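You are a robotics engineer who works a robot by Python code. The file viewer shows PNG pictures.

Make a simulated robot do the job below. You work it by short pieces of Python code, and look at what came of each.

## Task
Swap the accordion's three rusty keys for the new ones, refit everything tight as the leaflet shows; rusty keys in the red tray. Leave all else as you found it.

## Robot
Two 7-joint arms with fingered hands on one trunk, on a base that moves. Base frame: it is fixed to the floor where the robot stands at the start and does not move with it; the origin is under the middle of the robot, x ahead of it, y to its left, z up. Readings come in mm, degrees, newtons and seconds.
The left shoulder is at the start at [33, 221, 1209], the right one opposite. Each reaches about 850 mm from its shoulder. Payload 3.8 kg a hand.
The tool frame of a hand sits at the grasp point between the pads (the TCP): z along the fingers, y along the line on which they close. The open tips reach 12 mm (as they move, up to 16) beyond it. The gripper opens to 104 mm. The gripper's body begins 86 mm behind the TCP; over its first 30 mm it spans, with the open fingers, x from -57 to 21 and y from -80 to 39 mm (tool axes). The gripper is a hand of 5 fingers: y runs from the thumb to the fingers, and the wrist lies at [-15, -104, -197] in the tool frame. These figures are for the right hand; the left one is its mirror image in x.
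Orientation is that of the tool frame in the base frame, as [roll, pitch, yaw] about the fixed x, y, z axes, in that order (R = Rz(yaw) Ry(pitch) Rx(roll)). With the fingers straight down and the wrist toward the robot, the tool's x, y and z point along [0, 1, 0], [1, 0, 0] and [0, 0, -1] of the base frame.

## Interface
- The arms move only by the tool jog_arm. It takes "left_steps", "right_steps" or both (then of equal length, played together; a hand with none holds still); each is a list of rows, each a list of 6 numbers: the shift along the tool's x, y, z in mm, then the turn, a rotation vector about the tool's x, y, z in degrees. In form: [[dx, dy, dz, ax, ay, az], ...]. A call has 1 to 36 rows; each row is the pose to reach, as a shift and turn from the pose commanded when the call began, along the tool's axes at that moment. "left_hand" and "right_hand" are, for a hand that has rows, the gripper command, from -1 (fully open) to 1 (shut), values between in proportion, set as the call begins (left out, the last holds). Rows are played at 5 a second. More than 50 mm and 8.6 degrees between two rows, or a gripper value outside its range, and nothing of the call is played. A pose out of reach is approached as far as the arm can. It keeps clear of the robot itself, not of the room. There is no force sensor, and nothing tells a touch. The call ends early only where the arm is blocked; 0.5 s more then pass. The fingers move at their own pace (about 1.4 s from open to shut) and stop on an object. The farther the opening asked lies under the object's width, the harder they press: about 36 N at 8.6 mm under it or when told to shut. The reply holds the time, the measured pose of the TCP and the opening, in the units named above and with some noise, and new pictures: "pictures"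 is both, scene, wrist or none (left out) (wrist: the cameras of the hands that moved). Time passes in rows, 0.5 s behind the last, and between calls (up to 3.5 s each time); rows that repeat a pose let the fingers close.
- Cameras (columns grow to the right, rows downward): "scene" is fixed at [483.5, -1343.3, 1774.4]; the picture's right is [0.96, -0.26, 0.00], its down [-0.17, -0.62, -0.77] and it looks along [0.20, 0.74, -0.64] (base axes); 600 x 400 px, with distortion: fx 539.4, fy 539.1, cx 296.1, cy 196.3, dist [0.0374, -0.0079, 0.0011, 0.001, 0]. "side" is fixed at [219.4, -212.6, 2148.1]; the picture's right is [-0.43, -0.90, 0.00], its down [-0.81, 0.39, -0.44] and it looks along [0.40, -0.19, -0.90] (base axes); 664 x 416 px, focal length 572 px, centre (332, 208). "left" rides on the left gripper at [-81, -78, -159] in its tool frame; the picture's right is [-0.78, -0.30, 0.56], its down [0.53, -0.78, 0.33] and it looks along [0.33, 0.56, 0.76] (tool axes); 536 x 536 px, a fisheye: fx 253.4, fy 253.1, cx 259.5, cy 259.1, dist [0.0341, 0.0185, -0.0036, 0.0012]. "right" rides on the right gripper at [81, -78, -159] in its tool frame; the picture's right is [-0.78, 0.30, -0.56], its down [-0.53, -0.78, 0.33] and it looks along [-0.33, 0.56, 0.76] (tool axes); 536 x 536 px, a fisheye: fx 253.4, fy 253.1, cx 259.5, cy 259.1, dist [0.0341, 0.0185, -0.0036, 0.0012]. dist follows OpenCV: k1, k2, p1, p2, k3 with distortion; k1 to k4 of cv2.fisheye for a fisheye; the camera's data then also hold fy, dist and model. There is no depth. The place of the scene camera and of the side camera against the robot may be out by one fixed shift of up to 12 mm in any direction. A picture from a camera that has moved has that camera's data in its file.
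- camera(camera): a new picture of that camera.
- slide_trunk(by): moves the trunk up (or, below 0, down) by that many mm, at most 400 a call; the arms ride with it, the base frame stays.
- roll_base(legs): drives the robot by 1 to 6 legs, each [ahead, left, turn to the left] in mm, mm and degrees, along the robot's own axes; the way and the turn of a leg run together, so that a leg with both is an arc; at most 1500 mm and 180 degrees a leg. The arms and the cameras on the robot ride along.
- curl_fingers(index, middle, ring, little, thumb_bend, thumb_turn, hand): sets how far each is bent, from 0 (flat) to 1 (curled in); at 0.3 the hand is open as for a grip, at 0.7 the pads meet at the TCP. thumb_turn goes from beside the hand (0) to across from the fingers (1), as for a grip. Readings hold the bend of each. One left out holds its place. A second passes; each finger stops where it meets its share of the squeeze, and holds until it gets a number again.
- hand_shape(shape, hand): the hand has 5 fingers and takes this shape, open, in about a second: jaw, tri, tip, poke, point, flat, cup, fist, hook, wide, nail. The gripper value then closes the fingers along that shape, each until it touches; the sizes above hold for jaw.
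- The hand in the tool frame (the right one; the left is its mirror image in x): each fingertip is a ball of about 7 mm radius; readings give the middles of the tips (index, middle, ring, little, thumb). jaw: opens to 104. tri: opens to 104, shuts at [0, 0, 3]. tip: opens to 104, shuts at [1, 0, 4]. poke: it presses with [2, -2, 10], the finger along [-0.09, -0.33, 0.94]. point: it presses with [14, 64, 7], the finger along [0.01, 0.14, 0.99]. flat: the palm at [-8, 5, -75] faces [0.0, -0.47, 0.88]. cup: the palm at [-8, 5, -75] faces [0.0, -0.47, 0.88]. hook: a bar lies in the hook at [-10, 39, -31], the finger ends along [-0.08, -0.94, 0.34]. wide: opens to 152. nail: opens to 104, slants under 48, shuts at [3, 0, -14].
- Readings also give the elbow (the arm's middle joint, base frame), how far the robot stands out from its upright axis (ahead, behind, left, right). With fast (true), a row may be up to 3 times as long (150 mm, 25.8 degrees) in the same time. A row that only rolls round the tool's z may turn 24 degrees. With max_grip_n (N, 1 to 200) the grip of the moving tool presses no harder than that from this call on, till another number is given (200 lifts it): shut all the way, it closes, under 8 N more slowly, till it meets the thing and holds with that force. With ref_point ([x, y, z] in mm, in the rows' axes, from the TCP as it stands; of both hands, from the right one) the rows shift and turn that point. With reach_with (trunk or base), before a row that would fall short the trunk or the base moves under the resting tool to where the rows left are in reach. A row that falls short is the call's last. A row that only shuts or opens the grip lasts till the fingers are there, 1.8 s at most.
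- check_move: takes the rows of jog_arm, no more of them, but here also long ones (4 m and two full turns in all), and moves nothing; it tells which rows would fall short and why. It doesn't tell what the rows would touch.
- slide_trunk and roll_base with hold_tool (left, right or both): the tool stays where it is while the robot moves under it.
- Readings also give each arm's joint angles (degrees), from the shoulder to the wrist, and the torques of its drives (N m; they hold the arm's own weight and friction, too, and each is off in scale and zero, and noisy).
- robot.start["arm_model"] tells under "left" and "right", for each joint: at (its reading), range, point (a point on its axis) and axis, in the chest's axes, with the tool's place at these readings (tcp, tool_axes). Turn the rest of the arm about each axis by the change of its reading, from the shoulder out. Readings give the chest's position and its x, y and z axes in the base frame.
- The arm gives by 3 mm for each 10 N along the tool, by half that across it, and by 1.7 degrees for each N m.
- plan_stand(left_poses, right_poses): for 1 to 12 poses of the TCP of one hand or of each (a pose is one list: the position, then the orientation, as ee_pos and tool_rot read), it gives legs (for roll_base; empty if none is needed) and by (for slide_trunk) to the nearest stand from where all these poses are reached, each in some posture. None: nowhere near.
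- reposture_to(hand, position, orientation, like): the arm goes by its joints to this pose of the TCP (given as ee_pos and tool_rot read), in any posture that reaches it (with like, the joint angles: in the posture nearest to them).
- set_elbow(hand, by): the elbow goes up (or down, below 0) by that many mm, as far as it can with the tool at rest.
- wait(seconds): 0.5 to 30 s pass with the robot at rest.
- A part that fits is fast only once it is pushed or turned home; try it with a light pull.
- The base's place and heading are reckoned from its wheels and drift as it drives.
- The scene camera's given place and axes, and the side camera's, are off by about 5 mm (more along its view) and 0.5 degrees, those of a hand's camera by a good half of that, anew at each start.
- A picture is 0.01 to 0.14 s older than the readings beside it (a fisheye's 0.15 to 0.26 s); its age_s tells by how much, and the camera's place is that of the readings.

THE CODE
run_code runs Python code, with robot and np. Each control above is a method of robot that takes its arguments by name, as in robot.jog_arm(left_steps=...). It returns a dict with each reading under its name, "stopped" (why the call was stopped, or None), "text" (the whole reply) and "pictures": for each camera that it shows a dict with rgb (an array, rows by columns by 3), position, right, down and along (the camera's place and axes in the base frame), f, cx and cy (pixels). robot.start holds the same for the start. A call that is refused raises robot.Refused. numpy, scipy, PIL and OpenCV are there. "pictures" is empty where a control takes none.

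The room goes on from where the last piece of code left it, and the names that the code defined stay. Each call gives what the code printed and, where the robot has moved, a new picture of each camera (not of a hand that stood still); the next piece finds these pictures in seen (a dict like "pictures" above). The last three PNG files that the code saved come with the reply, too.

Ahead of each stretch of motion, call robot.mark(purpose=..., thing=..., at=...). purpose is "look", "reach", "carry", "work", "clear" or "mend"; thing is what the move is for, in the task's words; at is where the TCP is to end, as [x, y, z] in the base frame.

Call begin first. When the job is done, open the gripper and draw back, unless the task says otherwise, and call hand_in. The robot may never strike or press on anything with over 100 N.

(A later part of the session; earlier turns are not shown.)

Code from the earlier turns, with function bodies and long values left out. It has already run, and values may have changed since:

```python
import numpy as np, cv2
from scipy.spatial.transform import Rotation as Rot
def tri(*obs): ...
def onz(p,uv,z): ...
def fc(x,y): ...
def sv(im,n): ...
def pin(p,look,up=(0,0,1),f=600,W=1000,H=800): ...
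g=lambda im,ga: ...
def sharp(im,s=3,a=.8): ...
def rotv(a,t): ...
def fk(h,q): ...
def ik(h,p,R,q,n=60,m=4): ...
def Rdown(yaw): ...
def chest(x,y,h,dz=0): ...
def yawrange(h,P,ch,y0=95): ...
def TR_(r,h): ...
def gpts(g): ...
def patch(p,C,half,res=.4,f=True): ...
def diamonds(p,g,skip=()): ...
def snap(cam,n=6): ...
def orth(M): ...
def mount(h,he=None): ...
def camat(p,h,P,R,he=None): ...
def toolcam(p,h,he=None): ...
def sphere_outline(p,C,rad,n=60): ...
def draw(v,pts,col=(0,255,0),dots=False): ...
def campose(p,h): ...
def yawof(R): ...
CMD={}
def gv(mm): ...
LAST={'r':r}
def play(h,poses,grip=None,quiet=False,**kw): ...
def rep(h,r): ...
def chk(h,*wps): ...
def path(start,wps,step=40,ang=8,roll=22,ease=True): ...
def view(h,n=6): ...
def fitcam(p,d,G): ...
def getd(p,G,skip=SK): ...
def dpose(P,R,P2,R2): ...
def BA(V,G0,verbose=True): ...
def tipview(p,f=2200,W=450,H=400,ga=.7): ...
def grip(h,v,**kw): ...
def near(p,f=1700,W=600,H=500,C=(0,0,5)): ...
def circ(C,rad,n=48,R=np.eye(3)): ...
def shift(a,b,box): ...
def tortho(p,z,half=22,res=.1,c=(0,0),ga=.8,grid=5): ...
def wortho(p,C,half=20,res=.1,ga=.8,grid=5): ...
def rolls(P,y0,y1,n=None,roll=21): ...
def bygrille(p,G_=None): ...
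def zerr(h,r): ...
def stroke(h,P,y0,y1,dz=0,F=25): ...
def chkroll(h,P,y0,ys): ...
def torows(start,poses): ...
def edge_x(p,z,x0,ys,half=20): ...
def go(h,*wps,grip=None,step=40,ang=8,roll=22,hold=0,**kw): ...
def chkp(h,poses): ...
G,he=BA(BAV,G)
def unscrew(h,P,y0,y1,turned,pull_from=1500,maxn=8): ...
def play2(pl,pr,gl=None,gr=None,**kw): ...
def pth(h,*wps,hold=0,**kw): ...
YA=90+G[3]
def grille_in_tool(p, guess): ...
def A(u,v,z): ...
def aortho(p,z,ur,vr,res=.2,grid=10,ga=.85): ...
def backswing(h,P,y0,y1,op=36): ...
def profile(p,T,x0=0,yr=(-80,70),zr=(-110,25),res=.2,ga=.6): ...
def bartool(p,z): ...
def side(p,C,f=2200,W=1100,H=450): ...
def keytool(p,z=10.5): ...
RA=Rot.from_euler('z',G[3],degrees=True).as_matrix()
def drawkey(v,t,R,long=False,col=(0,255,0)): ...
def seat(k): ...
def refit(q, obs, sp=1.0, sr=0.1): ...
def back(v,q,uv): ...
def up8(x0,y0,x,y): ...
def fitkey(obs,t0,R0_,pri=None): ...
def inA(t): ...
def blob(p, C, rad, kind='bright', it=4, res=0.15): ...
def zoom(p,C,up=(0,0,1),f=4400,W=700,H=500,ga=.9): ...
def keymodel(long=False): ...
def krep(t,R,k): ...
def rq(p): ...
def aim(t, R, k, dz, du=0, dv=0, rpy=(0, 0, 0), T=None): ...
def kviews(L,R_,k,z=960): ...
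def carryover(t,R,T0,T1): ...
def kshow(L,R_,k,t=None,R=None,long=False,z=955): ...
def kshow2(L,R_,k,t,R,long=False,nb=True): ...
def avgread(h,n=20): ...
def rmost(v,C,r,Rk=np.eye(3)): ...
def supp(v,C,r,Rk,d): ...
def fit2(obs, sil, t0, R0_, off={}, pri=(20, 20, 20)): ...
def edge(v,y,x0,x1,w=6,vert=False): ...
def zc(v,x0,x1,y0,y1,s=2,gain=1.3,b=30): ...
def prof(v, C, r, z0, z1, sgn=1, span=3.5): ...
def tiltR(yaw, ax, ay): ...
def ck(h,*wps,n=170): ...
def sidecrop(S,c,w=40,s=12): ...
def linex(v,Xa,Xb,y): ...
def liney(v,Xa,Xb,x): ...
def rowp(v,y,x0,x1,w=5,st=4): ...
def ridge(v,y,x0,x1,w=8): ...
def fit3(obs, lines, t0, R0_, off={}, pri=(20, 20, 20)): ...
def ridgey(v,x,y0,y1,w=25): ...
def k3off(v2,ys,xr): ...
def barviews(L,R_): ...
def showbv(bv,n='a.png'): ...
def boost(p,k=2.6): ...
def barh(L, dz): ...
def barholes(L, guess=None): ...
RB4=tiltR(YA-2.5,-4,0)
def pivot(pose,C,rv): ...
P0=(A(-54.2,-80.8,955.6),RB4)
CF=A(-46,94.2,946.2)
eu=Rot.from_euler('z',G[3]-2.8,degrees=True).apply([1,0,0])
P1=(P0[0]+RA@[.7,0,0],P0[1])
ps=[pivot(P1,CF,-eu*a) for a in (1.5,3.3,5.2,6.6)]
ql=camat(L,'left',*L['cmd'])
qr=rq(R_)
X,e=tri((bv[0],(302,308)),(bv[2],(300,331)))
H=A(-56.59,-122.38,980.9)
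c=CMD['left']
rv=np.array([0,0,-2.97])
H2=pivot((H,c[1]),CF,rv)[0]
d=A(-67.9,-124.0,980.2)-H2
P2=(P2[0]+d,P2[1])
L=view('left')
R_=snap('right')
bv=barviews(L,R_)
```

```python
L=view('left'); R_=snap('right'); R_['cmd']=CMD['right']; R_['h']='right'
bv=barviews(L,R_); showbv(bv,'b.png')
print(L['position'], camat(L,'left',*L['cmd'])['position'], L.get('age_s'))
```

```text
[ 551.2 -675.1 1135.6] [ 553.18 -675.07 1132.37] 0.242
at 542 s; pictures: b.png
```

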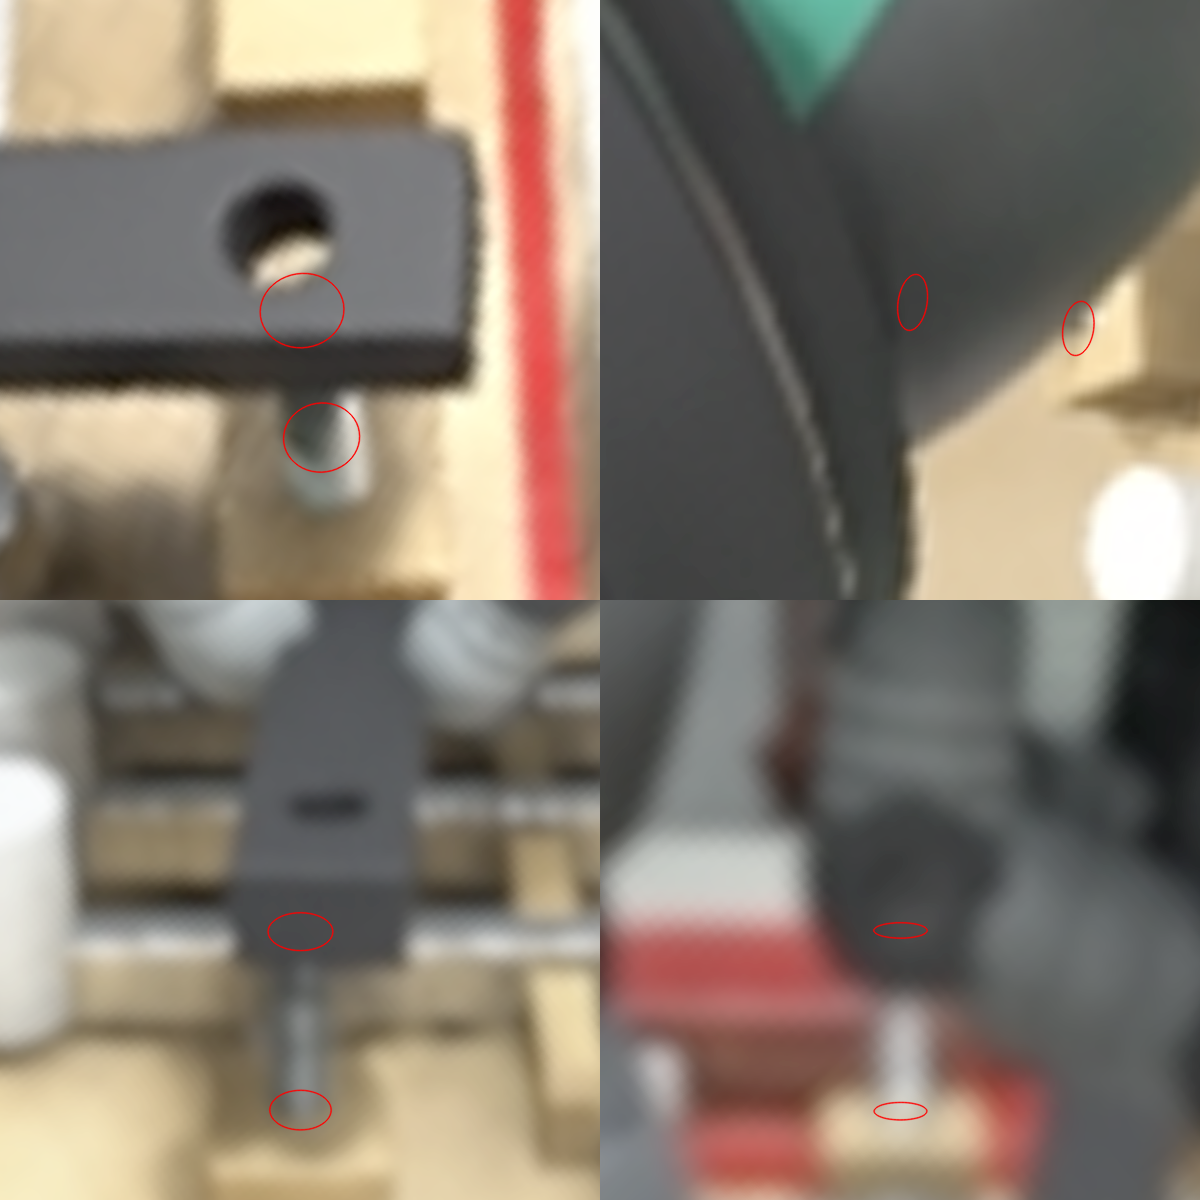

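```python
def look(w=0):
    global L,R_,bv,ql,qr
    if w: LAST['r']=robot.wait(seconds=w)
    L=view('left'); R_=snap('right'); R_['cmd']=CMD['right']; R_['h']='right'
    ql=camat(L,'left',*L['cmd']); qr=rq(R_)
    bv=barviews(L,R_)
look(.5); showbv(bv,'b.png')
```

```text
at 542 s; pictures: scene, side, b.png
```

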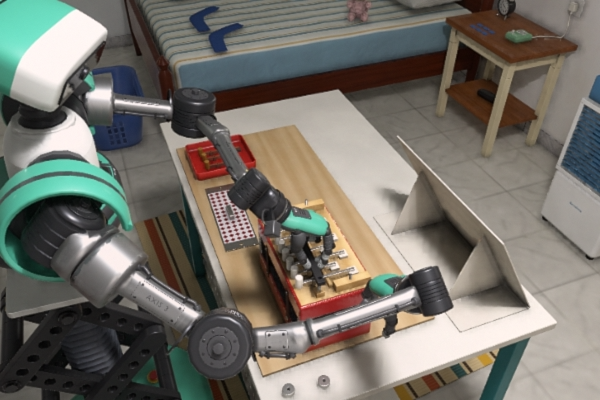

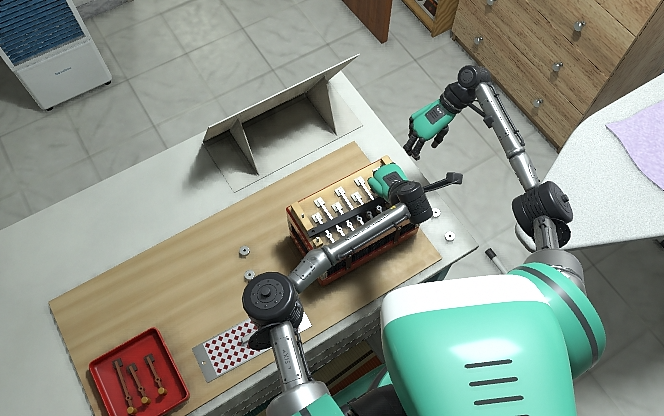

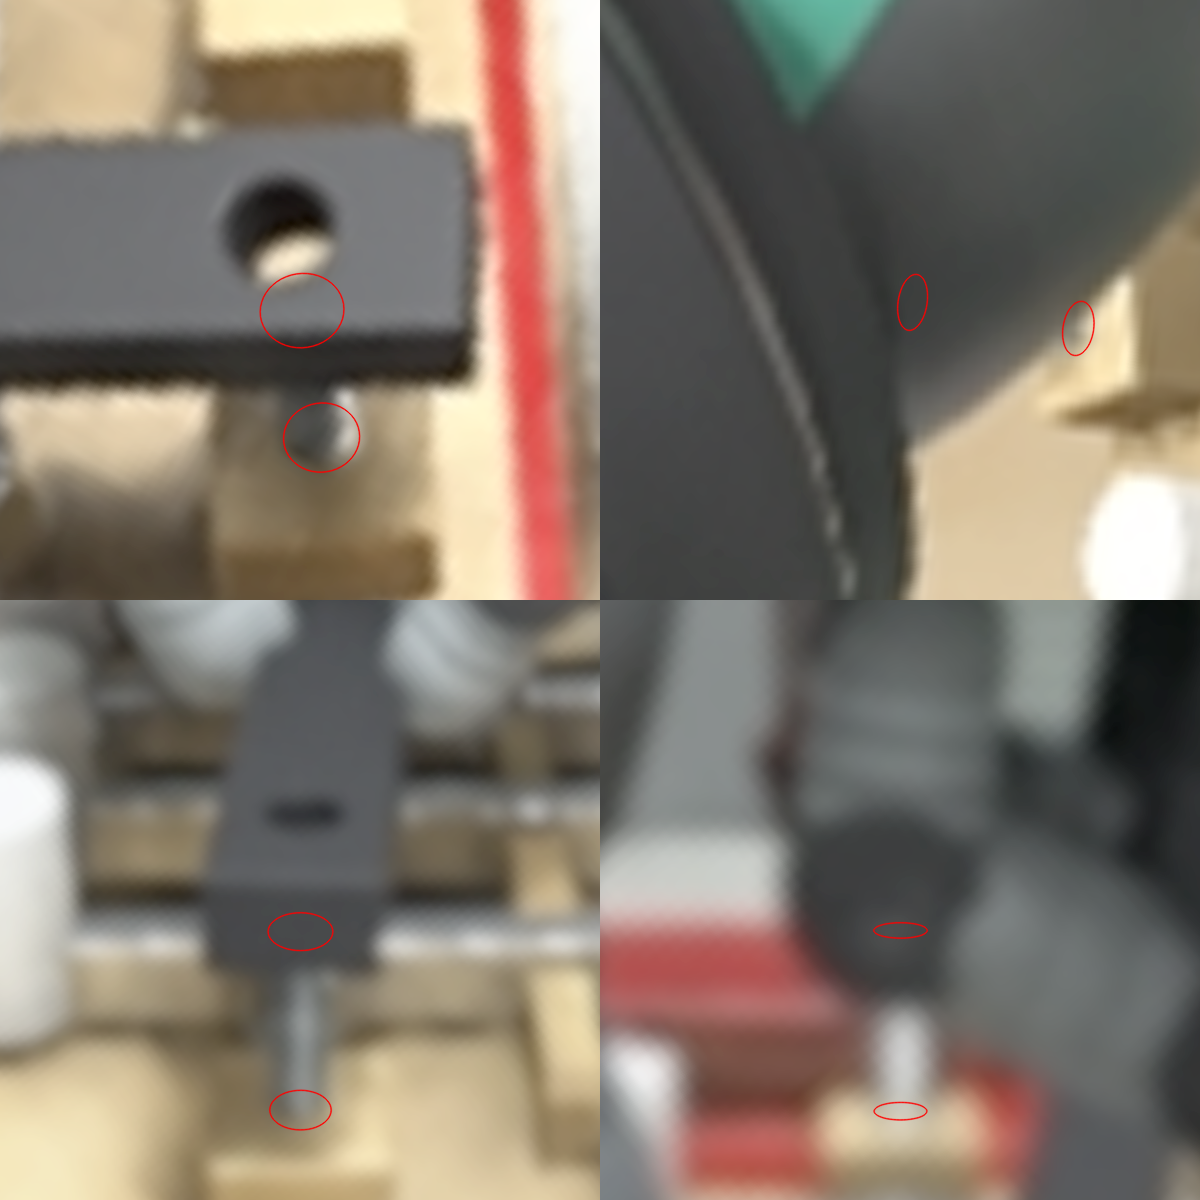

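```python
X,e=tri((bv[0],(280,229)),(bv[2],(305,214))); print(inA(X),e)
print(inA(onz(bv[0],(317,440),947)))
```

```text
[ -67.84 -124.2   980.7 ] [0.36 0.36]
[ -68.26 -124.57  947.  ]
at 542 s; pictures: none, as the robot has not moved
```

```python
C0=CMD['left']; HB=A(-67.9,-125.3,971.2); eu=Rot.from_euler('z',G[3]-5.8,degrees=True).apply([1,0,0])
def endpose(z):
    f=(971.2-z)/24.; p=pivot(C0,HB,eu*6.4*f); return (p[0]+A(-68.05,-124.75,z)-HB,p[1])
ps=[endpose(z) for z in (970,968,966,963)]
r=play('left',ps+[ps[-1]]*2)
look(); showbv(bv,'b.png')
```

```text
l t=543.4 cmd [ 644.  -618.3  968.5] yaw 85.9 err [-1.  -1.4  1. ] [-0.1  0.1  0.3] gap 9.6 tips [[-9.7, 10.8, 5.1], [7.5, 11.0, 2.8], [0.1, -14.4, 3.4]]
at 543 s; pictures: scene, left, side, b.png
```

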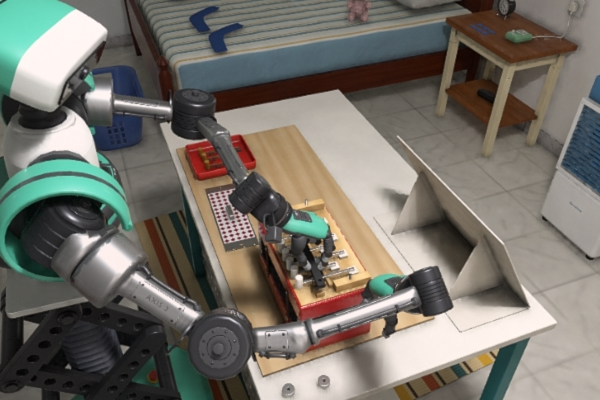

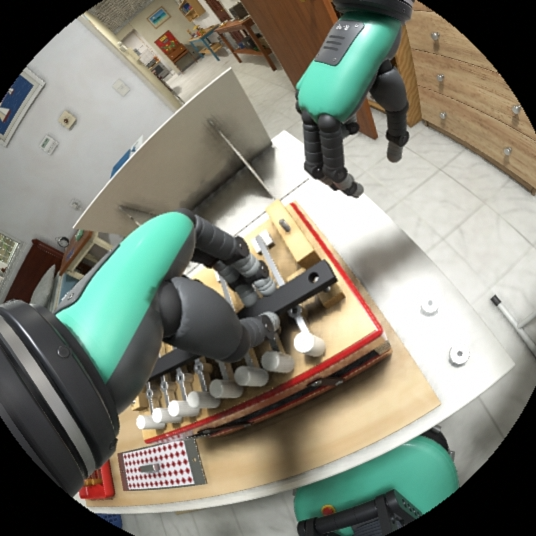

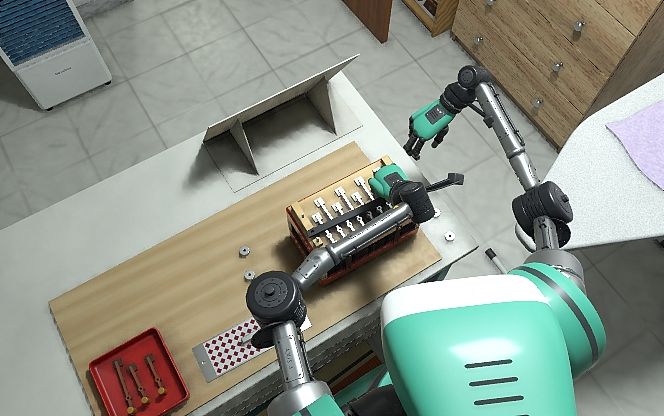

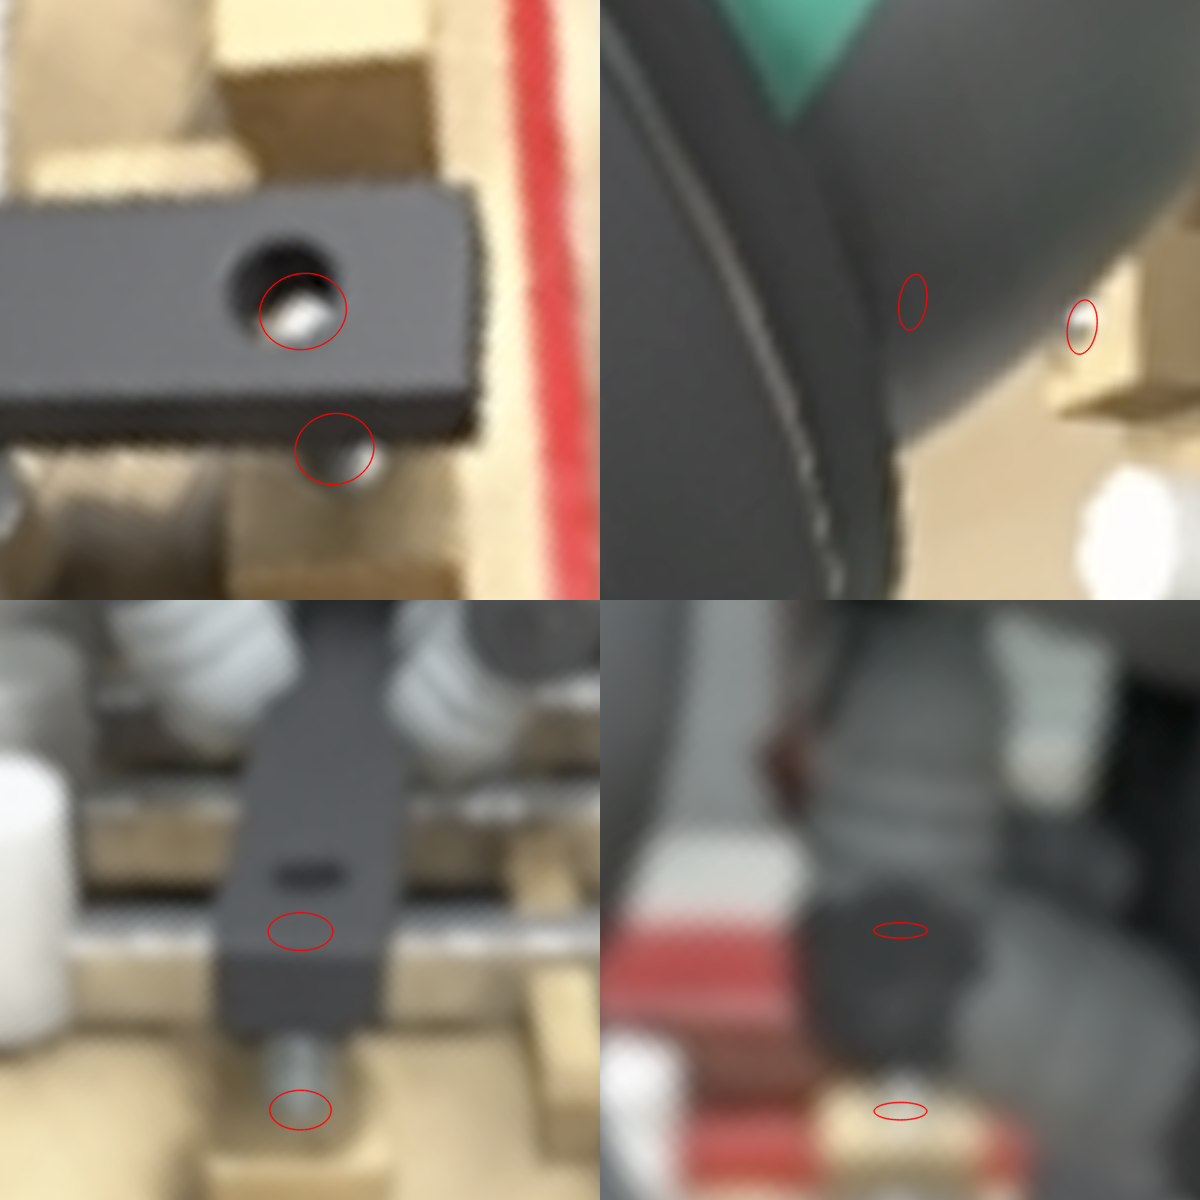

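```python
ps=[endpose(z) for z in (959,954,949.5,947.2)]; ps=[(p+RA@[-.6,0,0],R) for p,R in ps]
r=play('left',ps+[ps[-1]])
look(); showbv(bv,'b.png')
c=CMD['left']; RB5=tiltR(YA-5.6,-4,0)
robot.mark(purpose='reach',thing='bar (left end)',at=A(-47,80.8,955.6).round(1).tolist())
r=play('left',[c,c]+path(c,[(c[0]+[0,0,8],RB5),(A(-60,-60,970),RB5),(A(-48.5,66,970),RB5),(A(-47.2,80,967),RB5)],36,8,22)+[(A(-47.2,80.8,964),RB5)]*2,grip=gv(30))
look()
sv(aortho(ql,956,(-95,-15),(-150,150),.25,10),'a.png'); showbv(bv,'c.png')
```

```text
l t=544.5 cmd [ 643.4 -618.9  956. ] yaw 85.9 err [-0.9 -0.7  0.7] [-0.2  0.1  0.1] gap 9.6 tips [[-9.7, 10.8, 5.1], [7.5, 11.0, 2.8], [0.1, -14.4, 3.4]]
l t=548.3 cmd [ 655.5 -457.2  964. ] yaw 85.8 err [-0.6  0.1  1.4] [ 0.1 -0.2  0.2] gap 29.4 tips [[-8.2, 21.7, 4.6], [8.5, 21.9, 4.8], [-0.1, -24.0, 2.6]]
at 548 s; pictures: scene, left, side, b.png, a.png, c.png
```

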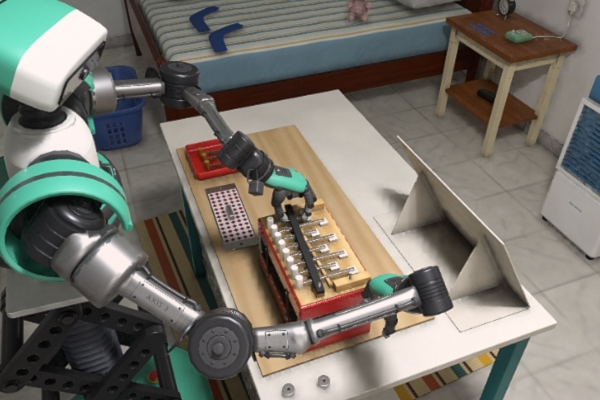

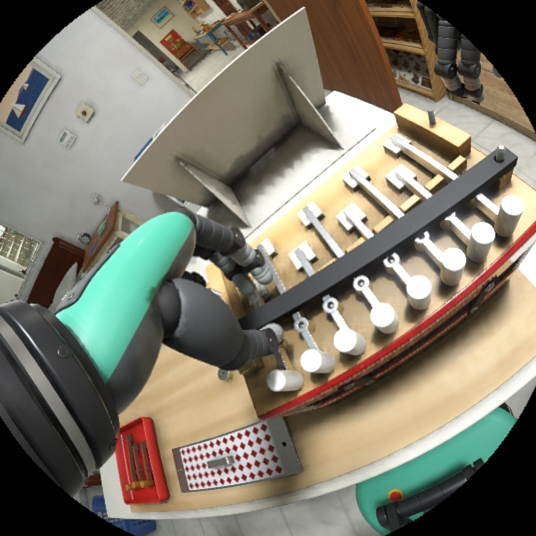

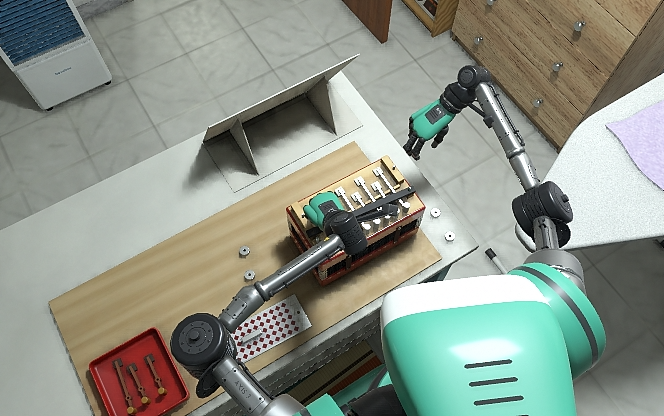

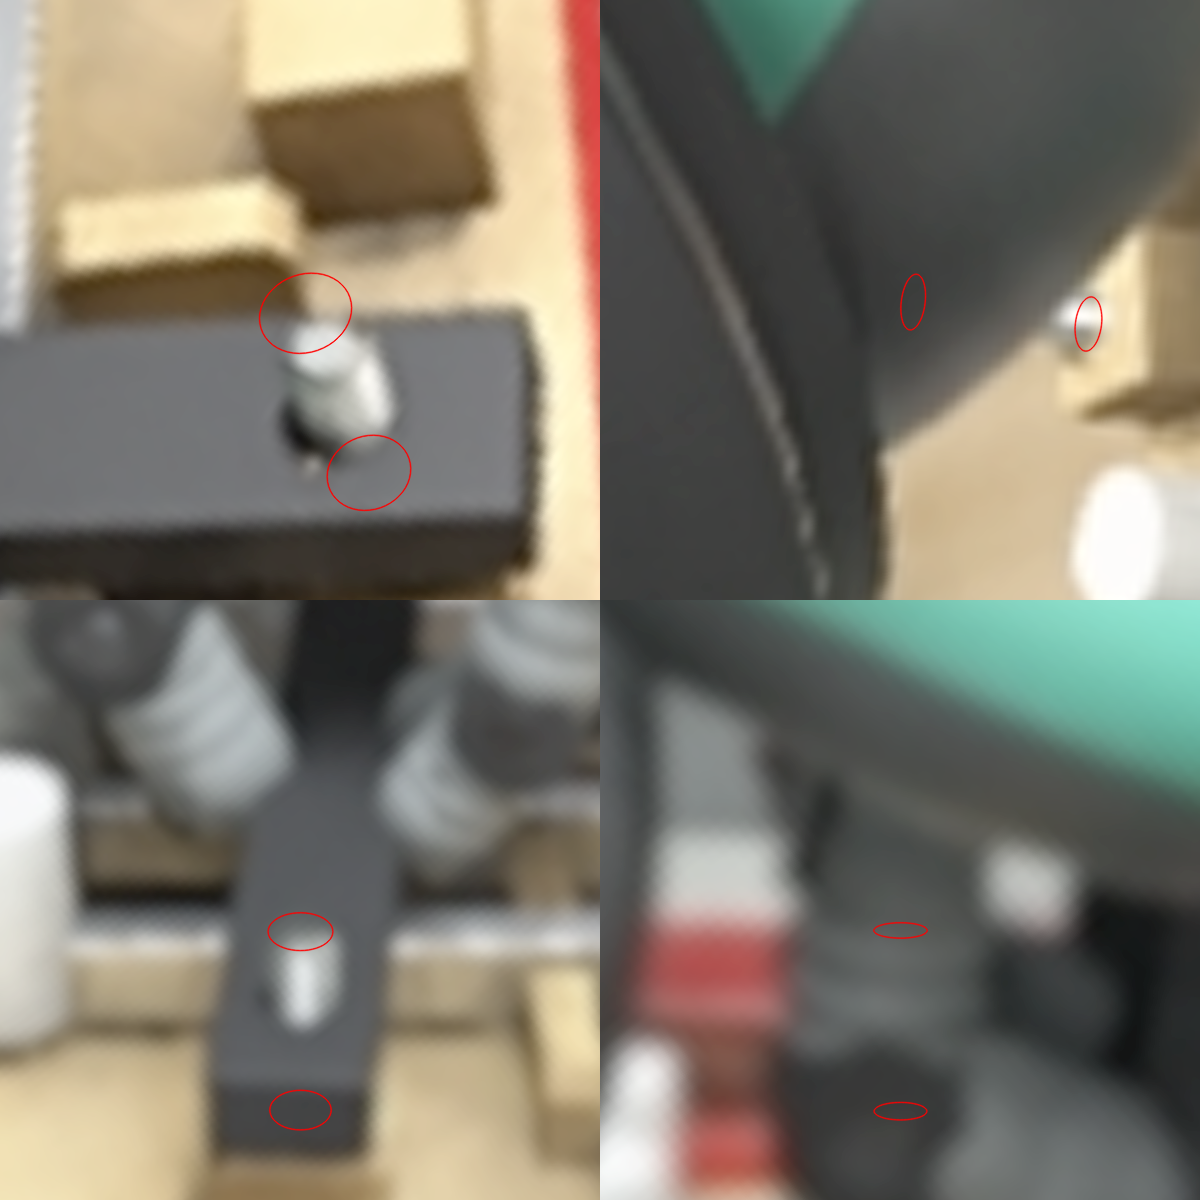

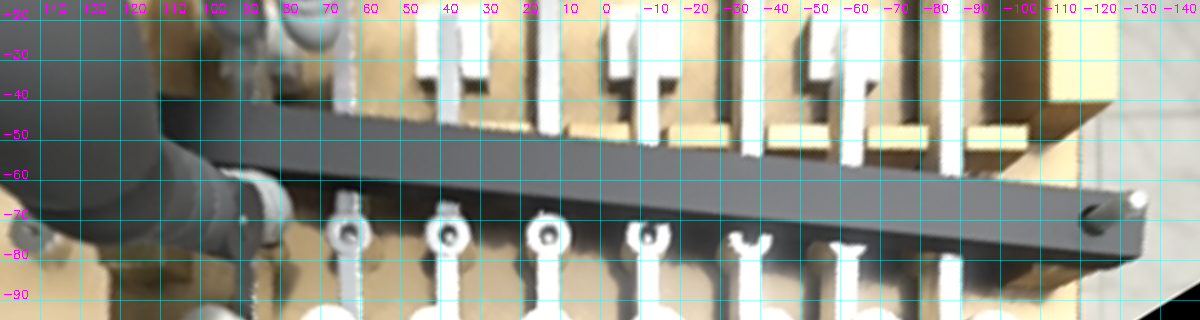

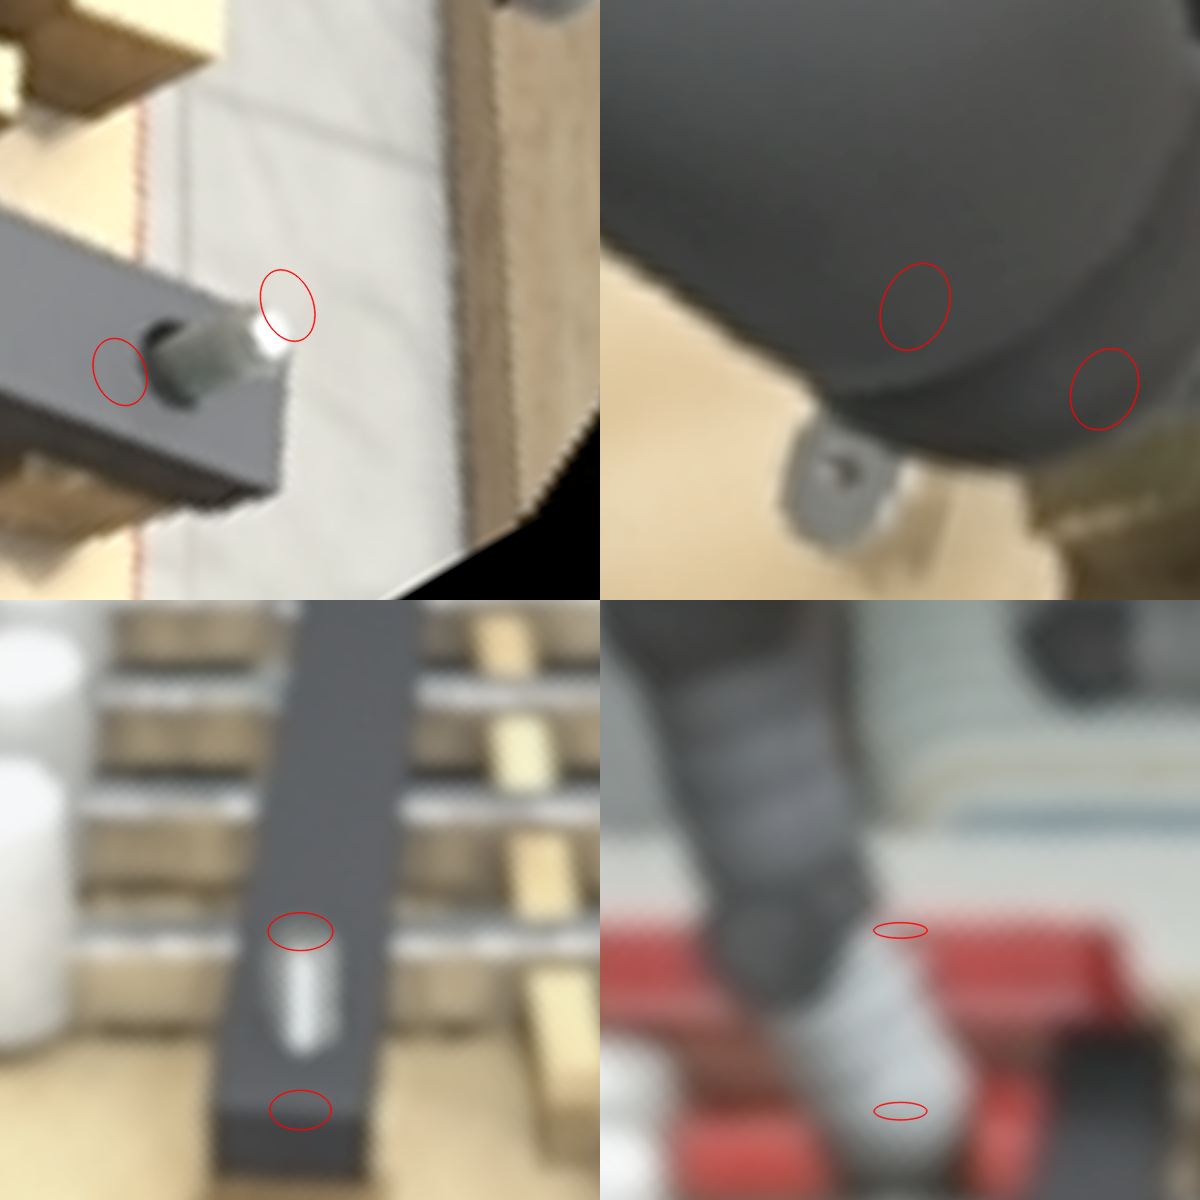

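```python
P0=(A(-48.7,80.8,955.6),RB5)
r=play('left',[(A(-48.3,80.8,959),RB5),P0,P0])
robot.mark(purpose='carry',thing='bar (left hole onto its stud)',at=A(-67,81.5,956).round(1).tolist())
r=play('left',[P0,P0],grip=gv(5),max_grip_n=40)
HM=A(-68,-124.9,951.8)
def lpose(th,ps,du=0,dv=0):
    e=Rot.from_euler('z',G[3]-5.4,degrees=True).apply([1,0,0])
    p=pivot(P0,HM,e*th); p=pivot(p,HM,[0,0,ps]); return (p[0]+[0,0,9*np.sin(np.radians(th))]+RA@[du,dv,0],p[1])
ps=[lpose(a,b) for a,b in((1,0),(2.6,.3),(4.2,1),(5.3,2),(5.5,3.4),(5.5,4.7),(5.5,5.3))]
r=play('left',ps+[ps[-1]]*2)
look()
sv(aortho(ql,956,(-95,-15),(-150,150),.25,10),'a.png'); showbv(bv,'c.png')
```

```text
l t=549.0 cmd [ 654.  -457.2  955.6] yaw 85.8 err [-0.2  0.1  0.9] [ 0.1 -0.2  0.2] gap 29.4 tips [[-8.2, 21.7, 4.6], [8.5, 21.9, 4.8], [-0.1, -24.0, 2.6]]
l t=550.3 cmd [ 654.  -457.2  955.6] yaw 85.8 err [-0.1 -0.8  3.7] [-0.  -0.5  0.4] gap 8.0 tips [[-9.4, 4.4, 1.5], [11.8, 0.8, -2.3], [-0.6, 8.0, -6.2]]
l t=552.3 cmd [ 634.9 -458.1  976.2] yaw 91.1 err [-0.3 -0.1  0.3] [ 0.  -0.1  0.1] gap 3.4 tips [[-8.9, 7.1, 3.0], [9.8, -1.0, -1.4], [-1.5, 10.3, -5.7]]
at 552 s; pictures: scene, left, side, a.png, c.png
```

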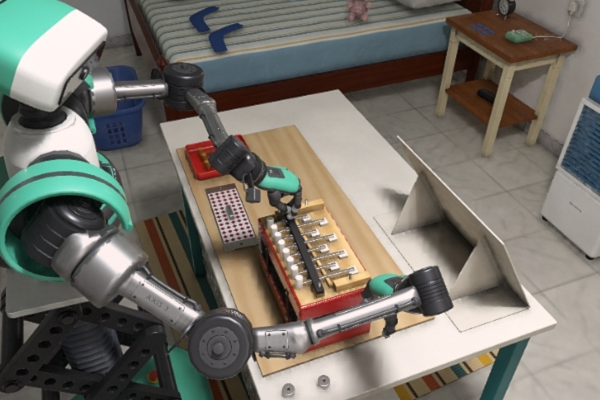

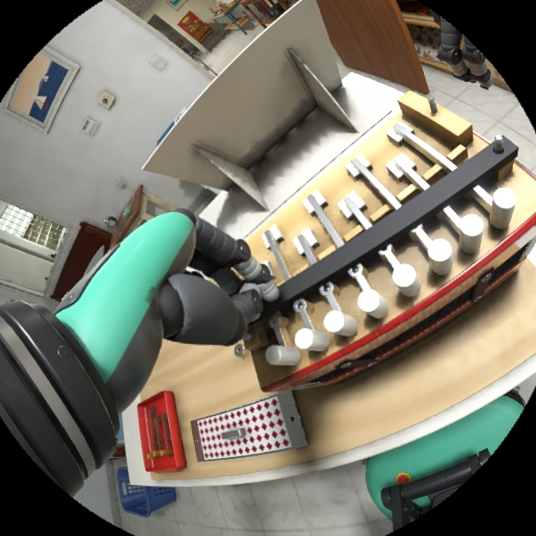

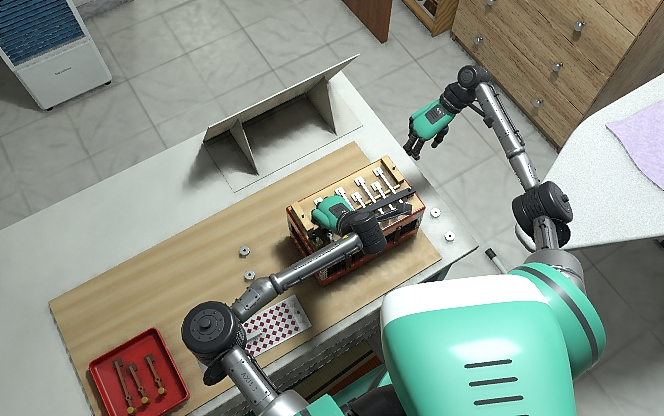

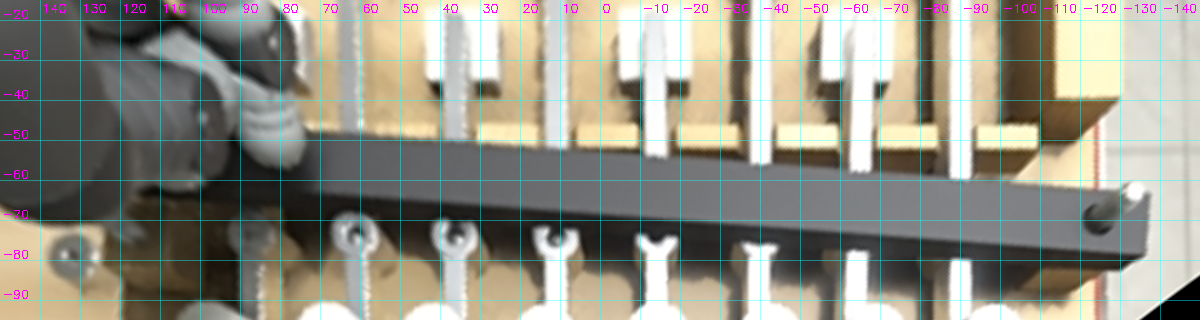

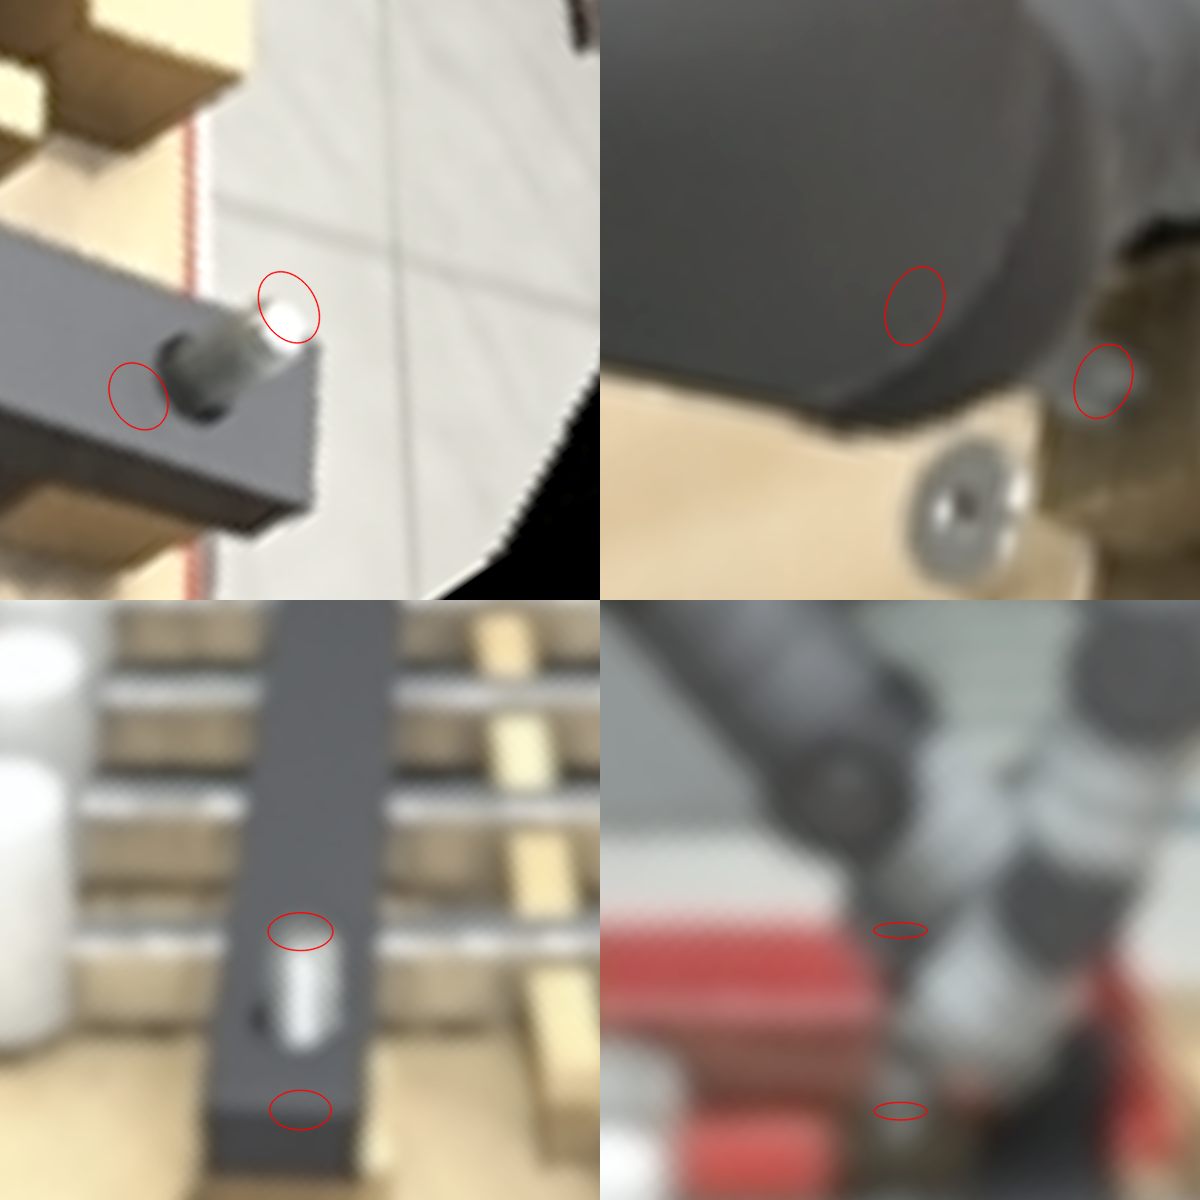

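```python
RB6=tiltR(YA-4.1,-6.5,0); P0=(A(-53.4,80.8,953.4),RB6)
robot.mark(purpose='mend',thing='bar (left end), grip slipped',at=P0[0].round(1).tolist())
c=CMD['left']
r=play('left',[c,(A(-62,80.5,976),tiltR(YA-2,-5,3)),(A(-56,80.8,973),tiltR(YA-4,-6,1)),(A(-53.6,80.8,966),RB6),(A(-53.4,80.8,959),RB6),(A(-53.4,80.8,955),RB6),P0,P0,P0],grip=gv(30))
look()
sv(aortho(ql,956,(-95,-15),(-150,150),.25,10),'a.png'); 
v=pin(qr,A(-54,81,955),f=3500,W=900,H=600); w=pin(ql,A(-54,81,955),f=1500,W=600,H=600,up=(1,0,0)); sv(np.hstack([g(v['rgb'],.7),g(w['rgb'],.7)]),'b.png')
```

```text
l t=554.9 cmd [ 649.3 -457.3  953.4] yaw 87.3 err [0.5 1.  1.7] [0.3 0.1 0. ] gap 29.0 tips [[-8.0, 21.2, 3.7], [8.3, 21.8, 3.8], [0.8, -23.2, 3.1]]
at 555 s; pictures: scene, left, side, a.png, b.png
```

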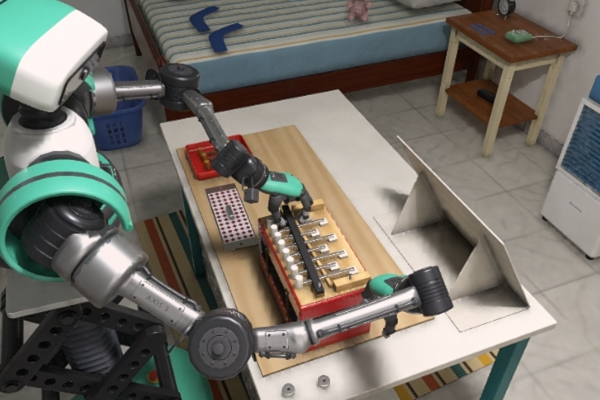

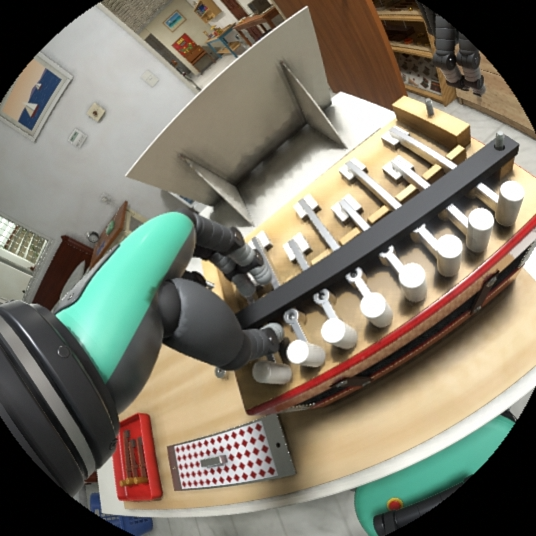

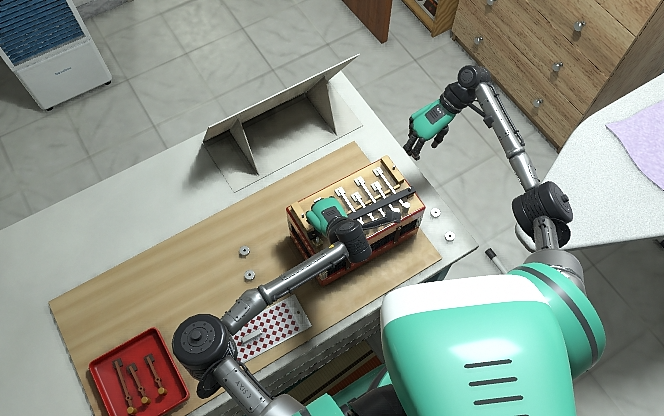

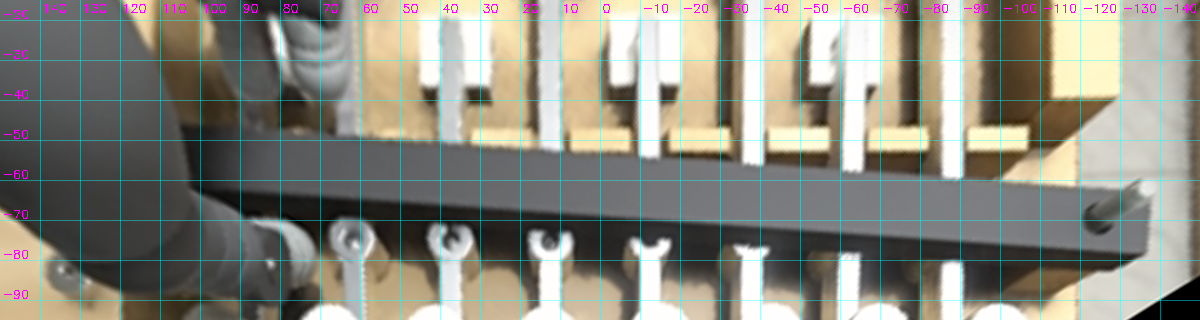

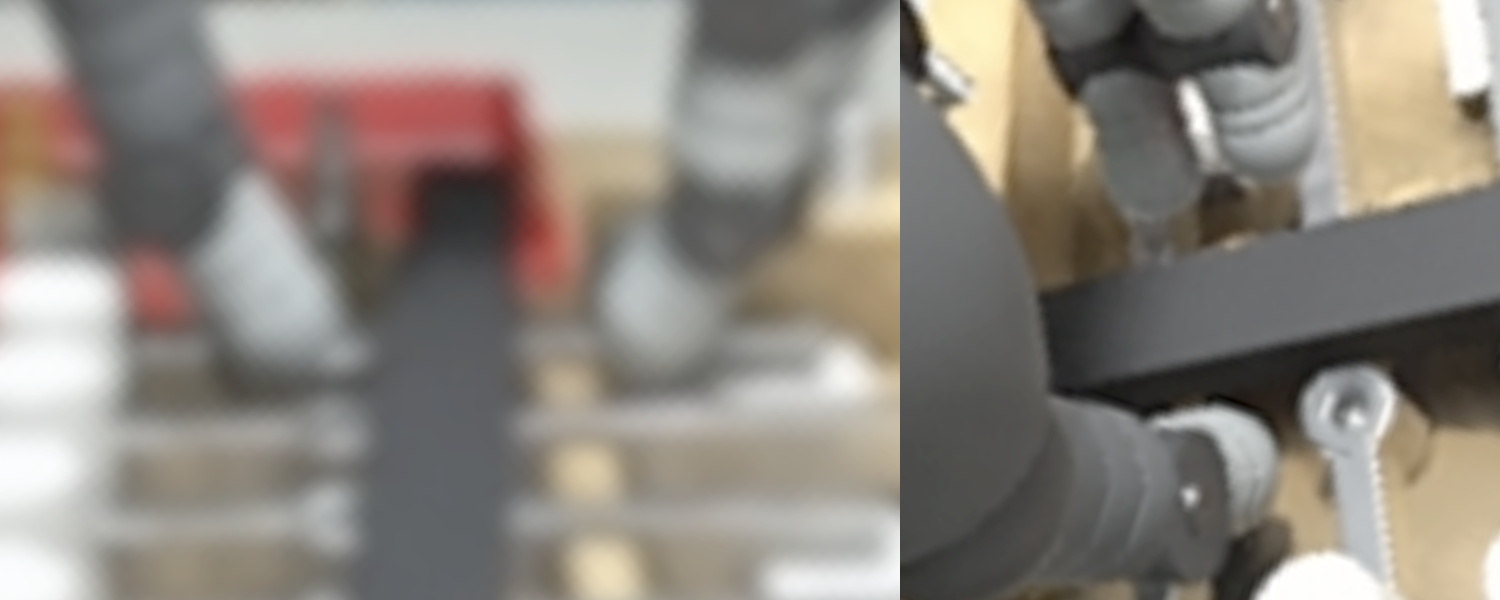

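```python
P0=(A(-54.6,80.6,953.0),RB6)
r=play('left',[P0,P0,P0],grip=gv(5),max_grip_n=22)
look()
v=pin(qr,A(-54,81,955),f=3500,W=900,H=600); w=pin(ql,A(-54,81,955),f=1500,W=600,H=600,up=(1,0,0)); sv(np.hstack([g(v['rgb'],.7),g(w['rgb'],.7)]),'b.png')
```

```text
l t=556.0 cmd [ 648.1 -457.6  953. ] yaw 87.3 err [-0.5 -0.7  2. ] [0.3 0.1 0. ] gap 12.6 tips [[-8.6, 13.5, 2.3], [9.1, 12.6, 3.3], [-0.1, -11.1, 1.1]]
at 556 s; pictures: scene, left, side, b.png
```

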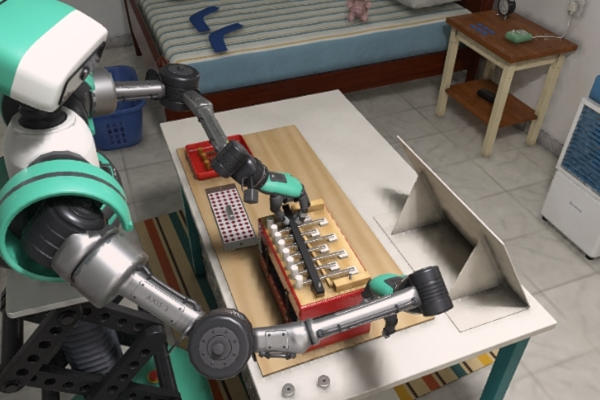

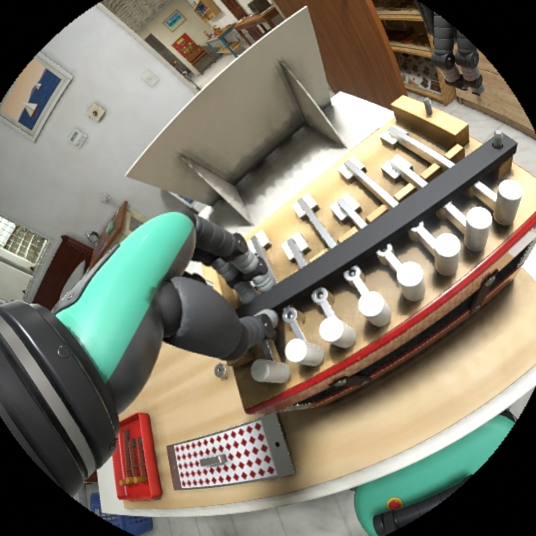

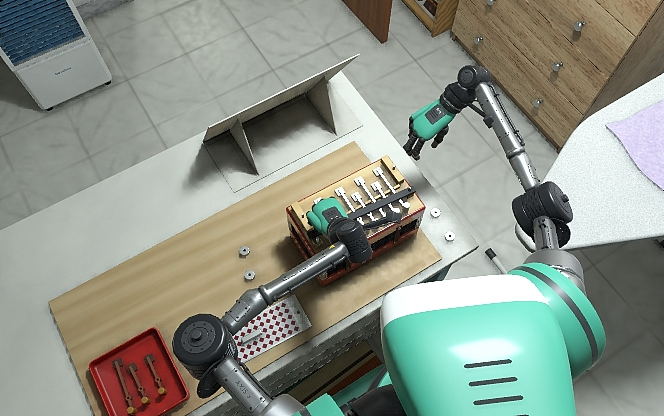

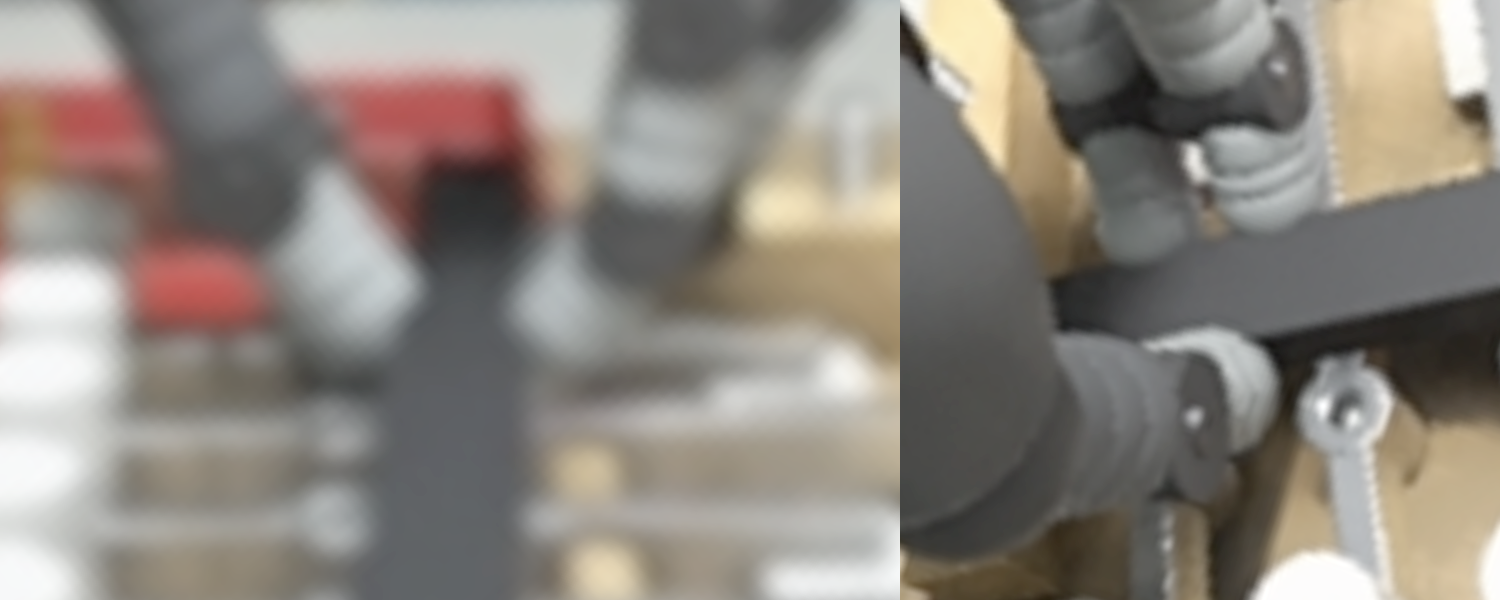

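```python
robot.mark(purpose='carry',thing='bar (left hole onto its stud)',at=A(-68,81.5,955).round(1).tolist())
P0=(A(-54.6,80.6,954.3),RB6)
def lpose(th,ps,du=0,dv=0):
    e=Rot.from_euler('z',G[3]-4.1,degrees=True).apply([1,0,0])
    p=pivot(P0,HM,e*th); p=pivot(p,HM,[0,0,ps]); return (p[0]+[0,0,9*np.sin(np.radians(th))]+RA@[du,dv,0],p[1])
ps=[lpose(a,b) for a,b in((.8,0),(2.4,.1),(4.1,.4),(5.2,1),(5.5,2),(5.5,3.2),(5.5,4.0))]
r=play('left',ps+[ps[-1]]*2)
look()
sv(aortho(ql,956,(-95,-15),(-150,150),.25,10),'a.png'); showbv(bv,'c.png')
```

```text
l t=558.3 cmd [ 633.8 -458.7  974.9] yaw 91.3 err [-0.7  0.3  2.7] [ 0.1  0.  -0.1] gap 11.7 tips [[-9.0, 13.4, 4.3], [7.9, 12.5, 2.7], [-0.5, -11.9, 3.2]]
at 558 s; pictures: scene, left, side, a.png, c.png
```

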